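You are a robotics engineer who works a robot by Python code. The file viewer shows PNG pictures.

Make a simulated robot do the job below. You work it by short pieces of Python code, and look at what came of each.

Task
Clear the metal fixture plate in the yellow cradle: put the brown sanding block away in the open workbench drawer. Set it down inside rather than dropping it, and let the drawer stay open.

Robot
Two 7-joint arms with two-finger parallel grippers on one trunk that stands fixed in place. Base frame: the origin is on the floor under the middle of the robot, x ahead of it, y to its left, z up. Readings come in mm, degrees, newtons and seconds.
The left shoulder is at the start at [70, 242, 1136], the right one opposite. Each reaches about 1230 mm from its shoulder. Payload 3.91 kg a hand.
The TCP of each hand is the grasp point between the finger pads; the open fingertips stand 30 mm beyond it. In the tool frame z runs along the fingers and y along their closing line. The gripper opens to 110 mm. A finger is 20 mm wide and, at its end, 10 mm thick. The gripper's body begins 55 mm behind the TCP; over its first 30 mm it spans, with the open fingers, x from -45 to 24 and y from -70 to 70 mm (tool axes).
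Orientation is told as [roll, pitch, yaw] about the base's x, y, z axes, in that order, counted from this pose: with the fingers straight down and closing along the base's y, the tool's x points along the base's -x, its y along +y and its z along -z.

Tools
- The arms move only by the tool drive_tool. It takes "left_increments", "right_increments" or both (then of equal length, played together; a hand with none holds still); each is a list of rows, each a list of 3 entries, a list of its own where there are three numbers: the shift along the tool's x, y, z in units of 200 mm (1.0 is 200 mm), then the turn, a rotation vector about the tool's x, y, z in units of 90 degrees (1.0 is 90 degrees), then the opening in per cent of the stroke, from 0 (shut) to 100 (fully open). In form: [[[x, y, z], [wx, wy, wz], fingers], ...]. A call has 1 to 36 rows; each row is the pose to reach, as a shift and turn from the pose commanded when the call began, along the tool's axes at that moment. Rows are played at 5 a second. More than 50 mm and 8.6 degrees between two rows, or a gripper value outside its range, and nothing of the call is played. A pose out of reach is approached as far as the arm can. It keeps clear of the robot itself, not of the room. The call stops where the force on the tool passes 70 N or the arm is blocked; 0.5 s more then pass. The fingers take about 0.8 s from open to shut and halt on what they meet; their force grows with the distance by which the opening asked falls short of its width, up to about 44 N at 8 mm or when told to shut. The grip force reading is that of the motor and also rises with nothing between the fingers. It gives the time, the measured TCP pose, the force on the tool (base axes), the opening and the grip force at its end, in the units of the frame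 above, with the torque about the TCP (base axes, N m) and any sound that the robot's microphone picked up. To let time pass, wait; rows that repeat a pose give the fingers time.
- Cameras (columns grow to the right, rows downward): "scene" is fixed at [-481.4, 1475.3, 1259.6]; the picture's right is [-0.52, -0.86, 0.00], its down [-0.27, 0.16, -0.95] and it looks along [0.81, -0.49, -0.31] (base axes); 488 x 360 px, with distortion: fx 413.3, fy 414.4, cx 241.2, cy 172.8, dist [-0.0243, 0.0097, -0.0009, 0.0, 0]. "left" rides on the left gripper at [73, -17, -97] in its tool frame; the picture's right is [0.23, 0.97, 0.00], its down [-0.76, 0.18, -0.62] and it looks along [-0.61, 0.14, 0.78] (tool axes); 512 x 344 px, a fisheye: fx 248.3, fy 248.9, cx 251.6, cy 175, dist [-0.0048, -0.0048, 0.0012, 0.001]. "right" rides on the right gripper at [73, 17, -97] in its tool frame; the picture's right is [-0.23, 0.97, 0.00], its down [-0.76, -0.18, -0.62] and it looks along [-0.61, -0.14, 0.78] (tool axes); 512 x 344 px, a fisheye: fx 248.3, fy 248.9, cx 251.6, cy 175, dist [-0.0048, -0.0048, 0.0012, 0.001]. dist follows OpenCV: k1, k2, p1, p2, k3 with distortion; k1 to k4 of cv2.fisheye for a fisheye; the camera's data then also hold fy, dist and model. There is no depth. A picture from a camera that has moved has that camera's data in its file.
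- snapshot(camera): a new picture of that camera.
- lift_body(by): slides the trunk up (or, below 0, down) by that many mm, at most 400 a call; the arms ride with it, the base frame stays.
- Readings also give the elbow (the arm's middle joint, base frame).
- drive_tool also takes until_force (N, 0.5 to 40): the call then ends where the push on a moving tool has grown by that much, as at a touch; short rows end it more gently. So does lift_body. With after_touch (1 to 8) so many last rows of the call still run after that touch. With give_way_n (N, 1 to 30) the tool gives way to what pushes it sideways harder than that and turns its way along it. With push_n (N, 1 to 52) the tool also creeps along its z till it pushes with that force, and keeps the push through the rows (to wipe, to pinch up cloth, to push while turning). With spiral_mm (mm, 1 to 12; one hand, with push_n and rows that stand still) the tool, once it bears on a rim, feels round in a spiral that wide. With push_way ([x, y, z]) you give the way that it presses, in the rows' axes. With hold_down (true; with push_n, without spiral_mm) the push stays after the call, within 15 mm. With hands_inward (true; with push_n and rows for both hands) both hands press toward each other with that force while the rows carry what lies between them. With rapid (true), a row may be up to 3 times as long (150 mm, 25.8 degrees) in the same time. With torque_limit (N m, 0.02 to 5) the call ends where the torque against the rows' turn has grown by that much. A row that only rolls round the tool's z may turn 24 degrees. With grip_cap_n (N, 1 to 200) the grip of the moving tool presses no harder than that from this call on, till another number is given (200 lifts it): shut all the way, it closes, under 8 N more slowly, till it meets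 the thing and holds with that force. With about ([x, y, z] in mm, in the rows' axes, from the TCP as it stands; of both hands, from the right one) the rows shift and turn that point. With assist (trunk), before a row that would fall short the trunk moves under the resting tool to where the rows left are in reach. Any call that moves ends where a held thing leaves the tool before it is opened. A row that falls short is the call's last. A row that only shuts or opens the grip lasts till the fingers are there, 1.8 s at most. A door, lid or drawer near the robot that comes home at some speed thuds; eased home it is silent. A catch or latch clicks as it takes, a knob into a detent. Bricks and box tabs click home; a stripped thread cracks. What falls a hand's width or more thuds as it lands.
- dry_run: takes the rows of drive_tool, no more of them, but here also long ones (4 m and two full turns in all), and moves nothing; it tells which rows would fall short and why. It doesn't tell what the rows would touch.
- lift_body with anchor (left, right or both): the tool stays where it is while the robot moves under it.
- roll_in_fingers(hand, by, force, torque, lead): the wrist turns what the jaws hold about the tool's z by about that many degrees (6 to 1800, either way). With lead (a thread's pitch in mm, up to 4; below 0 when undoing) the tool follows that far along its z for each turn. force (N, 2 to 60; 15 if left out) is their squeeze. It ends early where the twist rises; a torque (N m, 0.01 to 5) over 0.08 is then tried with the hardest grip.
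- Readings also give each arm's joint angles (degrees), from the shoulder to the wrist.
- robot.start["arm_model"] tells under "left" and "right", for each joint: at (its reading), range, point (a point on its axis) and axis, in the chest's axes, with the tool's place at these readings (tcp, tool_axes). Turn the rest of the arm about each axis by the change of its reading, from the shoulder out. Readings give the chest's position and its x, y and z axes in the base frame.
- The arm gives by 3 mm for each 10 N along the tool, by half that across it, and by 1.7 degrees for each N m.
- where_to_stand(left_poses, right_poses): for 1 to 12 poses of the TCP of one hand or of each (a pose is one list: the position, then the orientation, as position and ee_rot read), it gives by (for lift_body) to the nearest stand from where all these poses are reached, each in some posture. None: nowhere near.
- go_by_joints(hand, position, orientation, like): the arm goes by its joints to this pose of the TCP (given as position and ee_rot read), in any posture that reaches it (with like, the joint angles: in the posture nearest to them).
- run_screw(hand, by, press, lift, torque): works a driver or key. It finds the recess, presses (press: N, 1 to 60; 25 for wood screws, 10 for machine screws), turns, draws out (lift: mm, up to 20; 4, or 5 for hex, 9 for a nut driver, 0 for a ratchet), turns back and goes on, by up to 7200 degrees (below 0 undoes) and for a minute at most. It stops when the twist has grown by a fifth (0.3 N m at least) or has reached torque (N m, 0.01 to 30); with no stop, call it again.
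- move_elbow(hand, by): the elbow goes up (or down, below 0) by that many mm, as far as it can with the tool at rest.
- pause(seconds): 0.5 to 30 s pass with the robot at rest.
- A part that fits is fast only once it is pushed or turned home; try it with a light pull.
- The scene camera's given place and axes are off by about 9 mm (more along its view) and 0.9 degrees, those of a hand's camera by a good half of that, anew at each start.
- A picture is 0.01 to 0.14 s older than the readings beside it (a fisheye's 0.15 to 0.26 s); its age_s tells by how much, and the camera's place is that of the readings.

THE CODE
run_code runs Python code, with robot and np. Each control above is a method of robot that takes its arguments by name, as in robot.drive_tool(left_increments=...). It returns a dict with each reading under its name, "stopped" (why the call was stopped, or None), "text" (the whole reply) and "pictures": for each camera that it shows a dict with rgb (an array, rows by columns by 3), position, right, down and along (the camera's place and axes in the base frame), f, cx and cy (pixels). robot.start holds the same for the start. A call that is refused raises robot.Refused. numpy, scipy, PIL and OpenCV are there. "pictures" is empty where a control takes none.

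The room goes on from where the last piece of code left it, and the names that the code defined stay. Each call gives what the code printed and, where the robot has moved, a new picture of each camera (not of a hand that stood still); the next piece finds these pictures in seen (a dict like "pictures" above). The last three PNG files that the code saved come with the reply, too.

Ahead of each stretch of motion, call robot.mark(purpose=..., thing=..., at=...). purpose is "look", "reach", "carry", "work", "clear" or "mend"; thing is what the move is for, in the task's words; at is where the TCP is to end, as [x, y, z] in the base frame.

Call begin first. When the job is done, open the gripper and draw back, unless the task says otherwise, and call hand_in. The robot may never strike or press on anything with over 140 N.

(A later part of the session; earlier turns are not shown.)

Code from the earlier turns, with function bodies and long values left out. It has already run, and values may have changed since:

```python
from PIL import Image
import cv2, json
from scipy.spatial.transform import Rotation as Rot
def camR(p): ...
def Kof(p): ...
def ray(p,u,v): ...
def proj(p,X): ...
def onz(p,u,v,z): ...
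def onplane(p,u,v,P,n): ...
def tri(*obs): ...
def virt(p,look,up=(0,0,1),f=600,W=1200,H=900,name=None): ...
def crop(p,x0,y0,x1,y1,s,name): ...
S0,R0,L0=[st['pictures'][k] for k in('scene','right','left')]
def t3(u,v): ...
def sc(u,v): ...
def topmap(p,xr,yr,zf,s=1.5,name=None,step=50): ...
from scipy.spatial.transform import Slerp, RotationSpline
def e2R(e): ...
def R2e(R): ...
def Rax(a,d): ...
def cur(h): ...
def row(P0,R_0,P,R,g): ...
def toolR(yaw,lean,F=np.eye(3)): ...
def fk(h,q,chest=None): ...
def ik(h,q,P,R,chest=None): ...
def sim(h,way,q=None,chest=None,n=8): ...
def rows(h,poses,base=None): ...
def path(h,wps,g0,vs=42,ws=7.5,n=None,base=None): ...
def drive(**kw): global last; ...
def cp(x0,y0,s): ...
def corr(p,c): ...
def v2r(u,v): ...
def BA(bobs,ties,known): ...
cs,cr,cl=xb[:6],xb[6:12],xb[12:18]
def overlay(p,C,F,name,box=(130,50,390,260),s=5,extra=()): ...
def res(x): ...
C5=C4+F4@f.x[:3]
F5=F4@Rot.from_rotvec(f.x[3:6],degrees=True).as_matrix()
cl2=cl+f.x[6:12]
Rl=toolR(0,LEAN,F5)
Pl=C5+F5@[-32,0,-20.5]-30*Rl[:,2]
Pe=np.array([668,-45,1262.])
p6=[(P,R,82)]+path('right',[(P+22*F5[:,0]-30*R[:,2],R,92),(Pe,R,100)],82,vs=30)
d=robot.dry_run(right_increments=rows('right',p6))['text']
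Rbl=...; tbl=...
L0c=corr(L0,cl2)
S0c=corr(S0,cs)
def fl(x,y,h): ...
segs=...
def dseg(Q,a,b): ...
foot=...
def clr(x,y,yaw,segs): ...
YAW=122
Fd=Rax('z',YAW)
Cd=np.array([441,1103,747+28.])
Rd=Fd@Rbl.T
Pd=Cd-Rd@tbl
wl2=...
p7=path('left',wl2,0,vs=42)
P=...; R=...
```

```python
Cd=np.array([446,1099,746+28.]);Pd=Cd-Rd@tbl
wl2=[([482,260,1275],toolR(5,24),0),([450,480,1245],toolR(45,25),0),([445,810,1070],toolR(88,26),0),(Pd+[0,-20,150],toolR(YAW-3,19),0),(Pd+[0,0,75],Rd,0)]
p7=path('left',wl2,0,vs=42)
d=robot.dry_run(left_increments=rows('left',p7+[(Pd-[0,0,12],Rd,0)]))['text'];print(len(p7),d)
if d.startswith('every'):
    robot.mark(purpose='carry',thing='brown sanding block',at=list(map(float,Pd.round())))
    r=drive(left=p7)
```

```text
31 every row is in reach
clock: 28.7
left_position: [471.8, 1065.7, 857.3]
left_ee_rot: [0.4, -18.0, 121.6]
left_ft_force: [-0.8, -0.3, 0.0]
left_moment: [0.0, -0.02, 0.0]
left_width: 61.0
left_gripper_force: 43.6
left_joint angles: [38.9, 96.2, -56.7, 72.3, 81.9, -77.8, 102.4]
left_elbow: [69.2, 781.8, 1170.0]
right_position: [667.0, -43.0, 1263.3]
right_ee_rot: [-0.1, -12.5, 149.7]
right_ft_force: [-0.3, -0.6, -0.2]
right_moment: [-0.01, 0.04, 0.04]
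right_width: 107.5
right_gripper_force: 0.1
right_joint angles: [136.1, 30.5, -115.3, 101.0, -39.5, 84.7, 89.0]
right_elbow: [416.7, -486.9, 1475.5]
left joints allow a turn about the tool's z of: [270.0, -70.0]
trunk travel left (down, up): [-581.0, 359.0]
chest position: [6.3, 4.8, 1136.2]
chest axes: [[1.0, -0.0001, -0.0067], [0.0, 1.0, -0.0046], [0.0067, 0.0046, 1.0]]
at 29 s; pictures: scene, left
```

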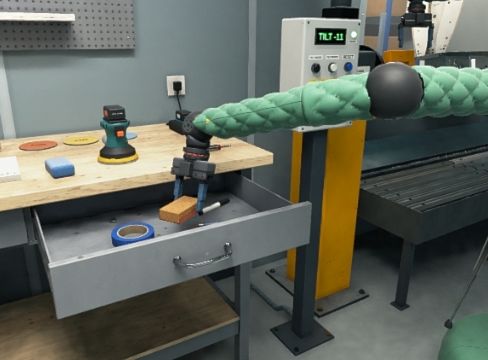

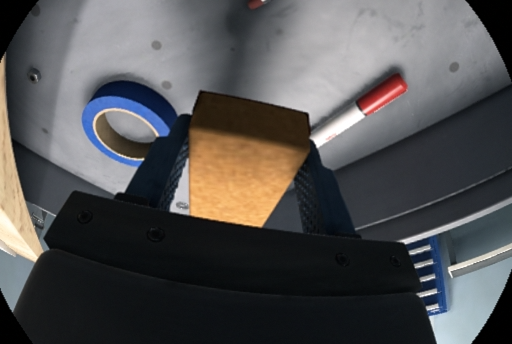

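```python
L7=corr(seen['left'],cl2);S7=corr(seen['scene'],cs)
print('spot',tri((L7,156.5,45),(L0c,*proj(L0,[542,1110,750])[0]),(S0c,*proj(S0,[541,1112,750])[0])))
print('spot2',tri((L7,454,67),(L0c,*proj(L0,[361,917,750])[0])))
print('spot3',tri((L7,167,85),(L0c,*proj(L0,[513,1141,750])[0]),(S0c,*proj(S0,[511,1143,750])[0])))
s=2.5;xr=(280,640);yr=(900,1320)
im=topmap(L7,xr,yr,750,s=s)
for q in foot@Rax('z',YAW)[:2,:2].T+Cd[:2]: cv2.circle(im,(int((yr[1]-q[1])*s),int((xr[1]-q[0])*s)),3,(255,255,0),-1)
for a,b,rr in segs[:5]:
    for q in(a,b): cv2.circle(im,(int((yr[1]-q[1])*s),int((xr[1]-q[0])*s)),int(rr*s),(255,0,255),1)
Image.fromarray(im).save('m7.png')
P,R=cur('left');overlay(S7,P+R@tbl,R@Rbl,'s7.png',box=(100,140,260,260),s=8)
```

```text
spot (array([ 540.039, 1111.495,  745.996]), [3.8, 3.6, 0.8])
spot2 (array([355.422, 921.747, 739.972]), [1.1, 1.1])
spot3 (array([ 510.64 , 1142.247,  745.77 ]), [3.4, 3.3, 0.5])
at 29 s; pictures: m7.png, s7.png
```

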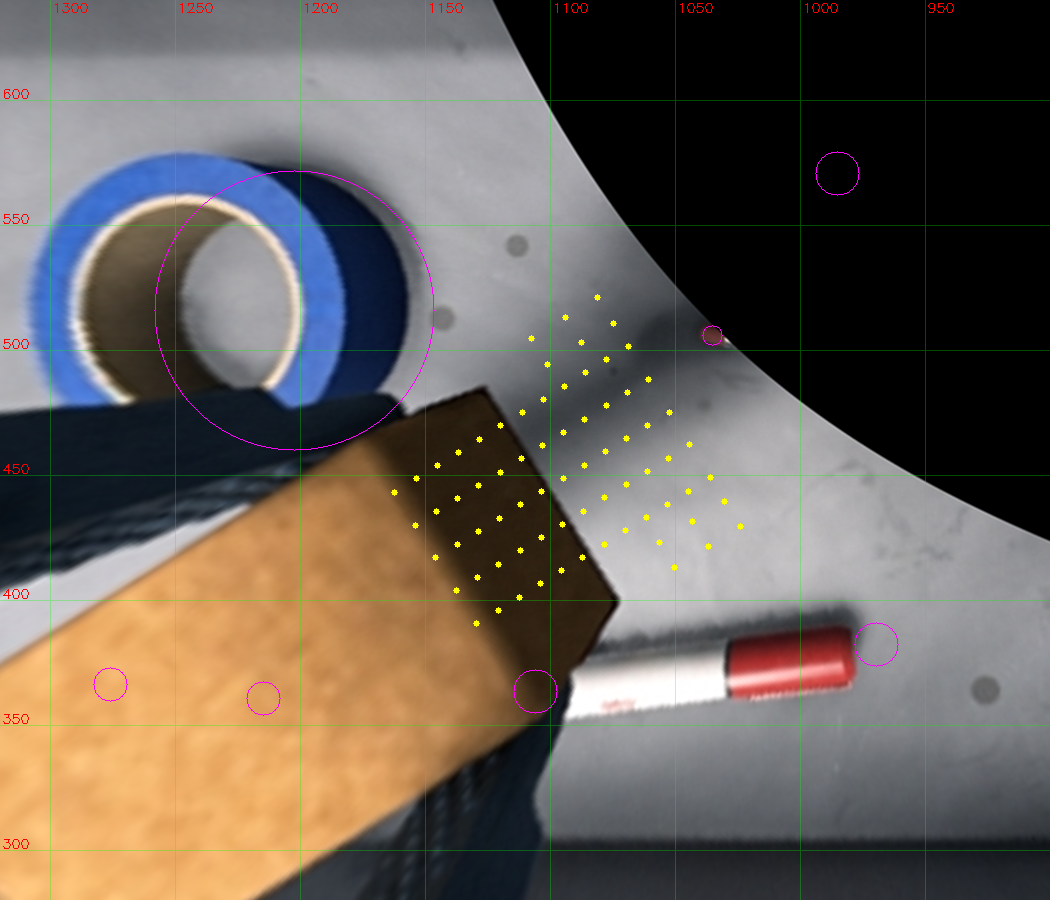

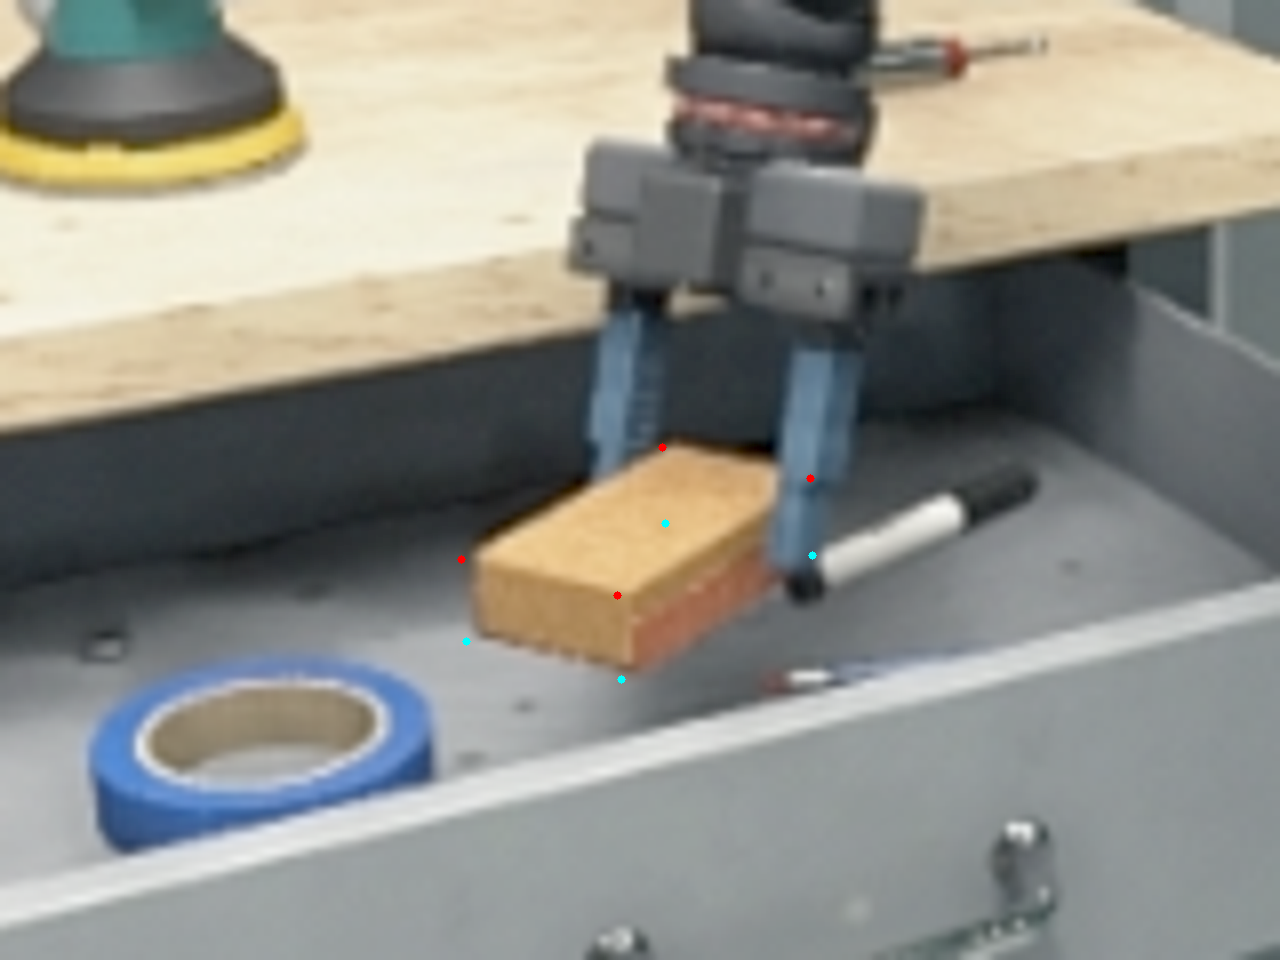

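```python
P,R=cur('left')
zs=list(np.arange(P[2]-5,794,-5))+list(np.arange(793,767,-2.5))
robot.mark(purpose='carry',thing='brown sanding block',at=[float(P[0]),float(P[1]),782.])
sl=Slerp([0,1],Rot.from_matrix([R,Rd]))
r=drive(left=[([P[0],P[1],z],sl(min(1,(i+1)/6)).as_matrix(),0) for i,z in enumerate(zs)],until_force=3.5)
P,R=cur('left');print('block bottom',[(P+R@(tbl+Rbl@[a*55,b*30,-28])).round(1) for a in(-1,1) for b in(-1,1)])
```

```text
clock: 32.9
left_position: [472.1, 1064.3, 781.3]
left_ee_rot: [-0.1, -17.7, 122.1]
left_ft_force: [-0.6, -1.1, 1.4]
left_moment: [-0.05, 0.04, 0.0]
left_width: 61.0
left_gripper_force: 44.2
left_joint angles: [35.7, 93.3, -59.7, 70.0, 82.7, -71.5, 104.1]
left_elbow: [85.3, 783.8, 1150.6]
right_position: [667.2, -42.7, 1263.1]
right_ee_rot: [0.0, -12.5, 149.7]
right_ft_force: [-1.0, -0.1, 0.0]
right_moment: [0.01, 0.01, -0.01]
right_width: 107.5
right_gripper_force: 0.0
right_joint angles: [136.1, 30.4, -115.3, 100.9, -39.5, 84.7, 89.0]
right_elbow: [414.9, -487.3, 1475.6]
left joints allow a turn about the tool's z of: [270.0, -60.0]
trunk travel left (down, up): [-581.0, 359.0]
chest position: [6.3, 4.6, 1136.2]
chest axes: [[1.0, 0.0, -0.0067], [0.0, 1.0, -0.0045], [0.0067, 0.0045, 1.0]]
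stopped in row 19 (left hand): the force on the tool changed by as much as was asked; the commanded pose now lies on the row's line, as far along as the tool got
block bottom [array([ 505. , 1068.5,  745.4]), array([ 454.1, 1036.6,  745.3]), array([ 446.6, 1161.7,  744.8]), array([ 395.7, 1129.8,  744.7])]
at 33 s; pictures: scene, left
```

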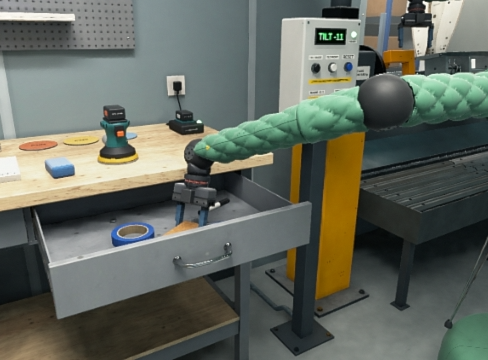

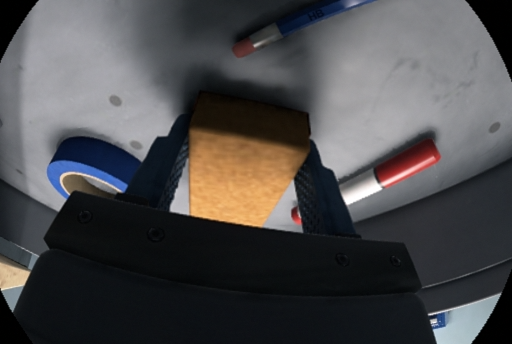

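```python
P,R=cur('left');Pe=P+[-5,-70,215]
p8=[(P,R,74)]+path('left',[(P+[3,-8,50],R,76),(Pe,R,100)],74,vs=36)
d=robot.dry_run(left_increments=rows('left',p8))['text'];print(d)
if d.startswith('every'):
    robot.mark(purpose='clear',thing='brown sanding block',at=list(map(float,Pe.round())))
    r=drive(left=p8)
    Lf=robot.snapshot(camera='left')['pictures']['left'];Sf=robot.snapshot(camera='scene')['pictures']['scene']
    crop(Lf,0,0,512,344,3,'lf.png')
    Image.fromarray(np.vstack([S0['rgb'][150:330,0:340],Sf['rgb'][150:330,0:340]])).resize((1020,1080),Image.BICUBIC).save('cmp.png')
```

```text
every row is in reach
clock: 35.6
left_position: [465.5, 993.6, 996.6]
left_ee_rot: [-0.5, -18.1, 122.3]
left_ft_force: [0.2, 0.8, 0.0]
left_moment: [-0.02, 0.0, -0.05]
left_width: 108.1
left_gripper_force: 0.2
left_joint angles: [40.8, 104.4, -49.1, 85.7, 83.9, -88.3, 108.4]
left_elbow: [15.3, 772.1, 1231.8]
right_position: [667.0, -42.9, 1263.3]
right_ee_rot: [-0.1, -12.5, 149.7]
right_ft_force: [-0.2, 0.0, 0.9]
right_moment: [0.01, 0.02, -0.04]
right_width: 107.5
right_gripper_force: 0.1
right_joint angles: [136.1, 30.4, -115.3, 100.9, -39.5, 84.7, 89.0]
right_elbow: [414.9, -487.3, 1475.6]
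left joints allow a turn about the tool's z of: [280.0, -60.0]
trunk travel left (down, up): [-581.0, 359.0]
chest position: [7.1, 3.8, 1134.7]
chest axes: [[1.0, 0.0, -0.0063], [0.0, 1.0, -0.0042], [0.0063, 0.0042, 1.0]]
at 36 s; pictures: scene, left, lf.png, cmp.png
```

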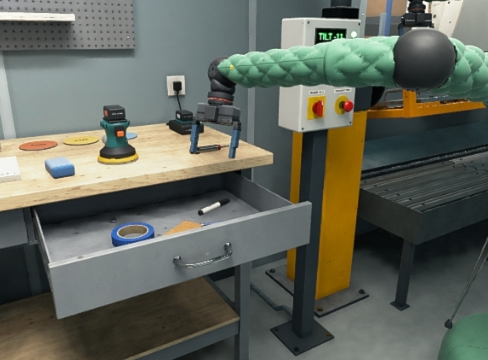

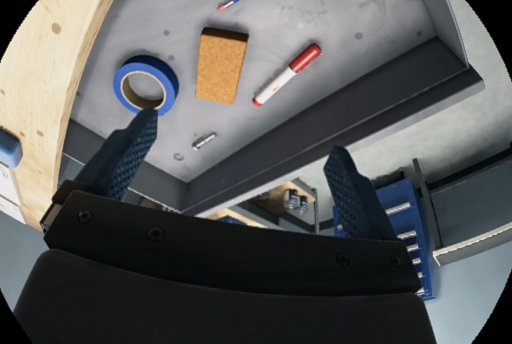

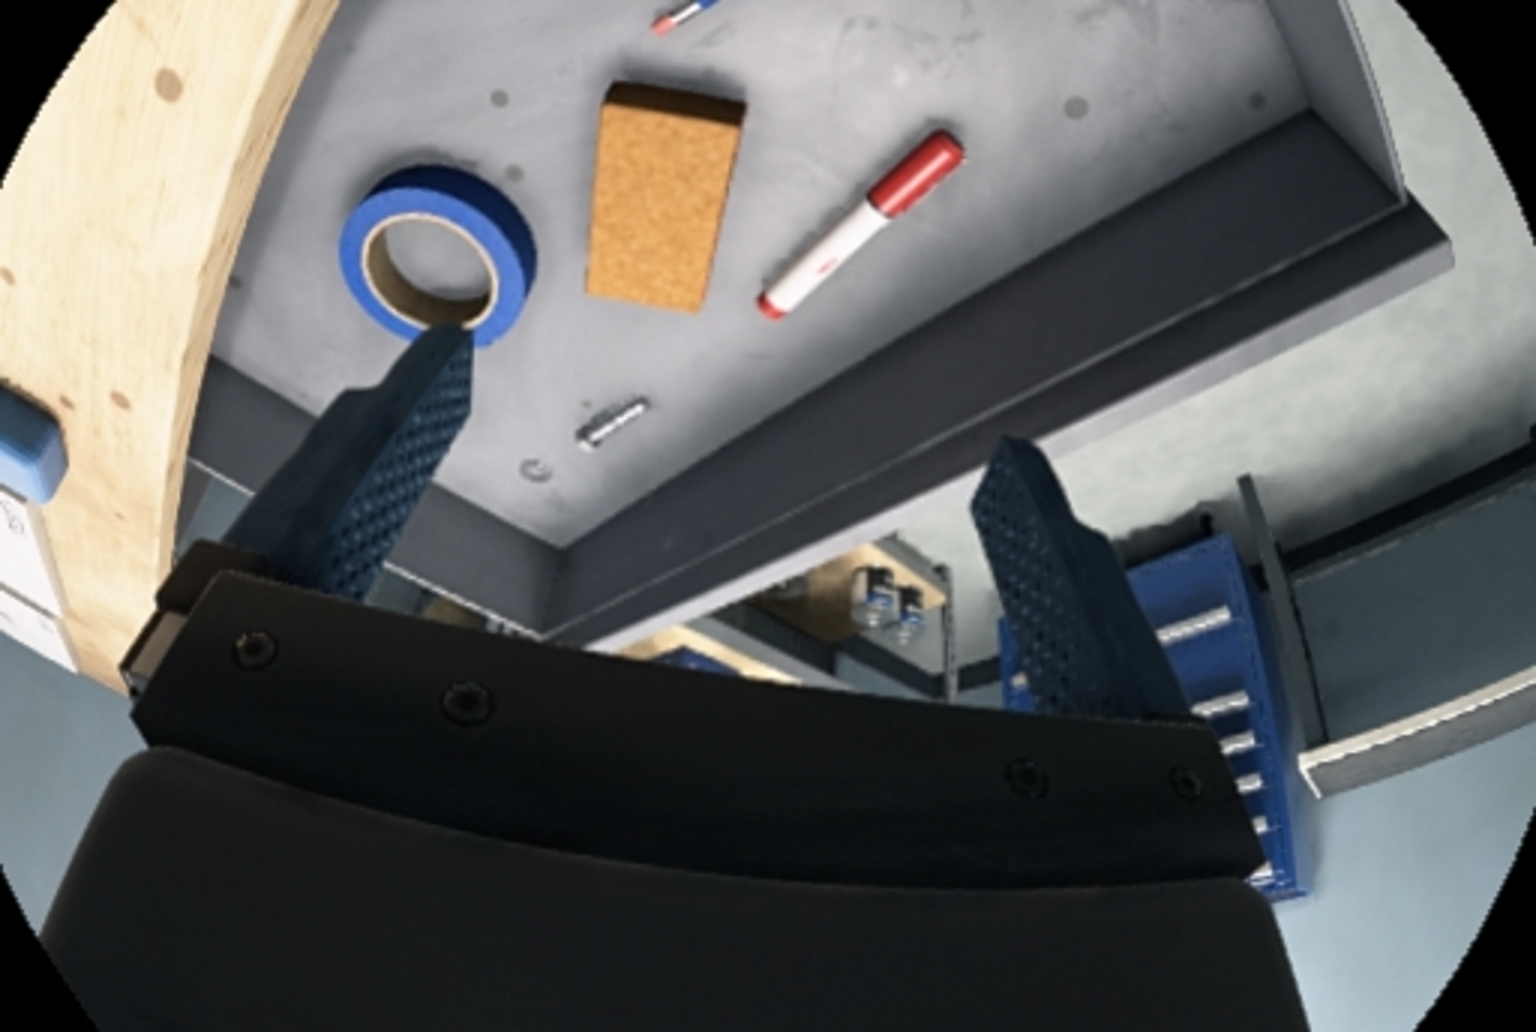

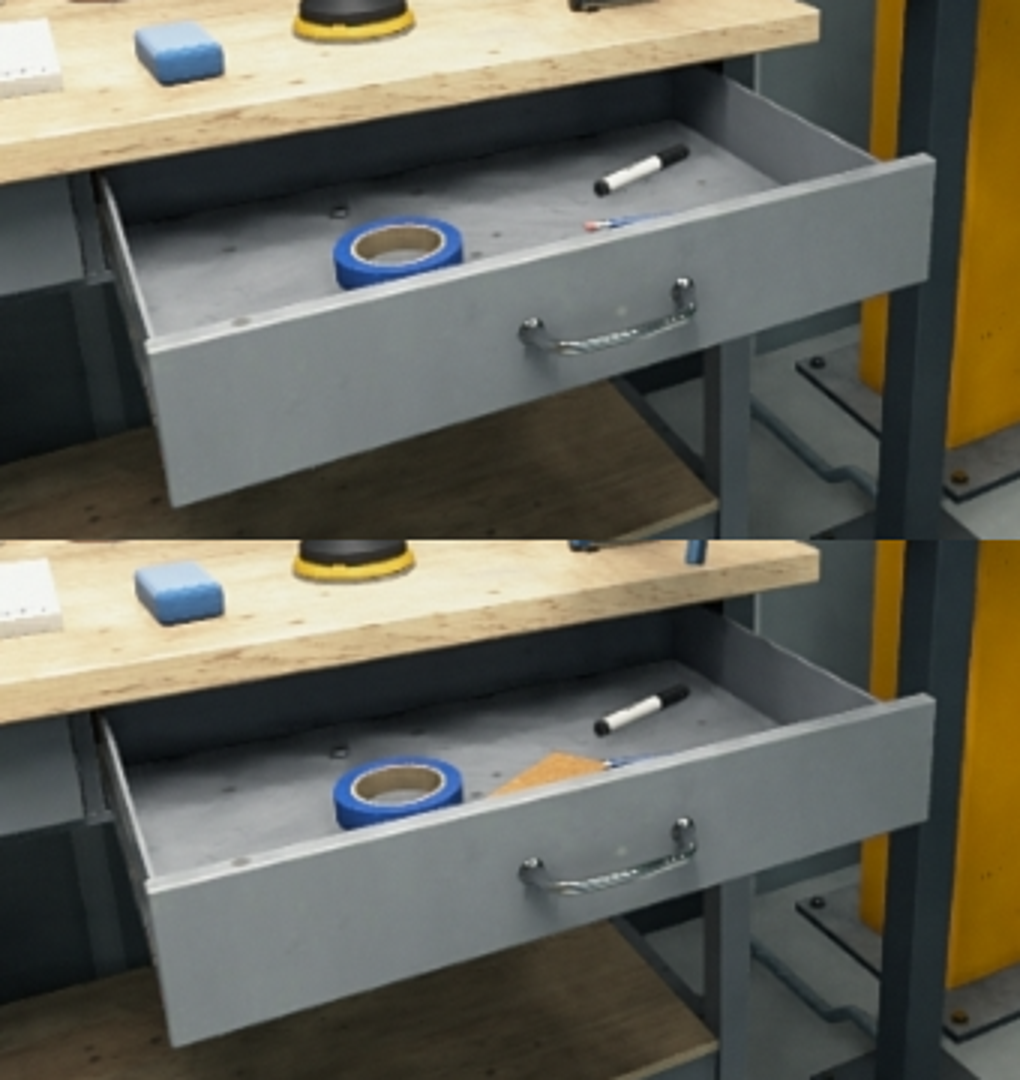

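Request:
hand_in()

```text
Handed in.
```

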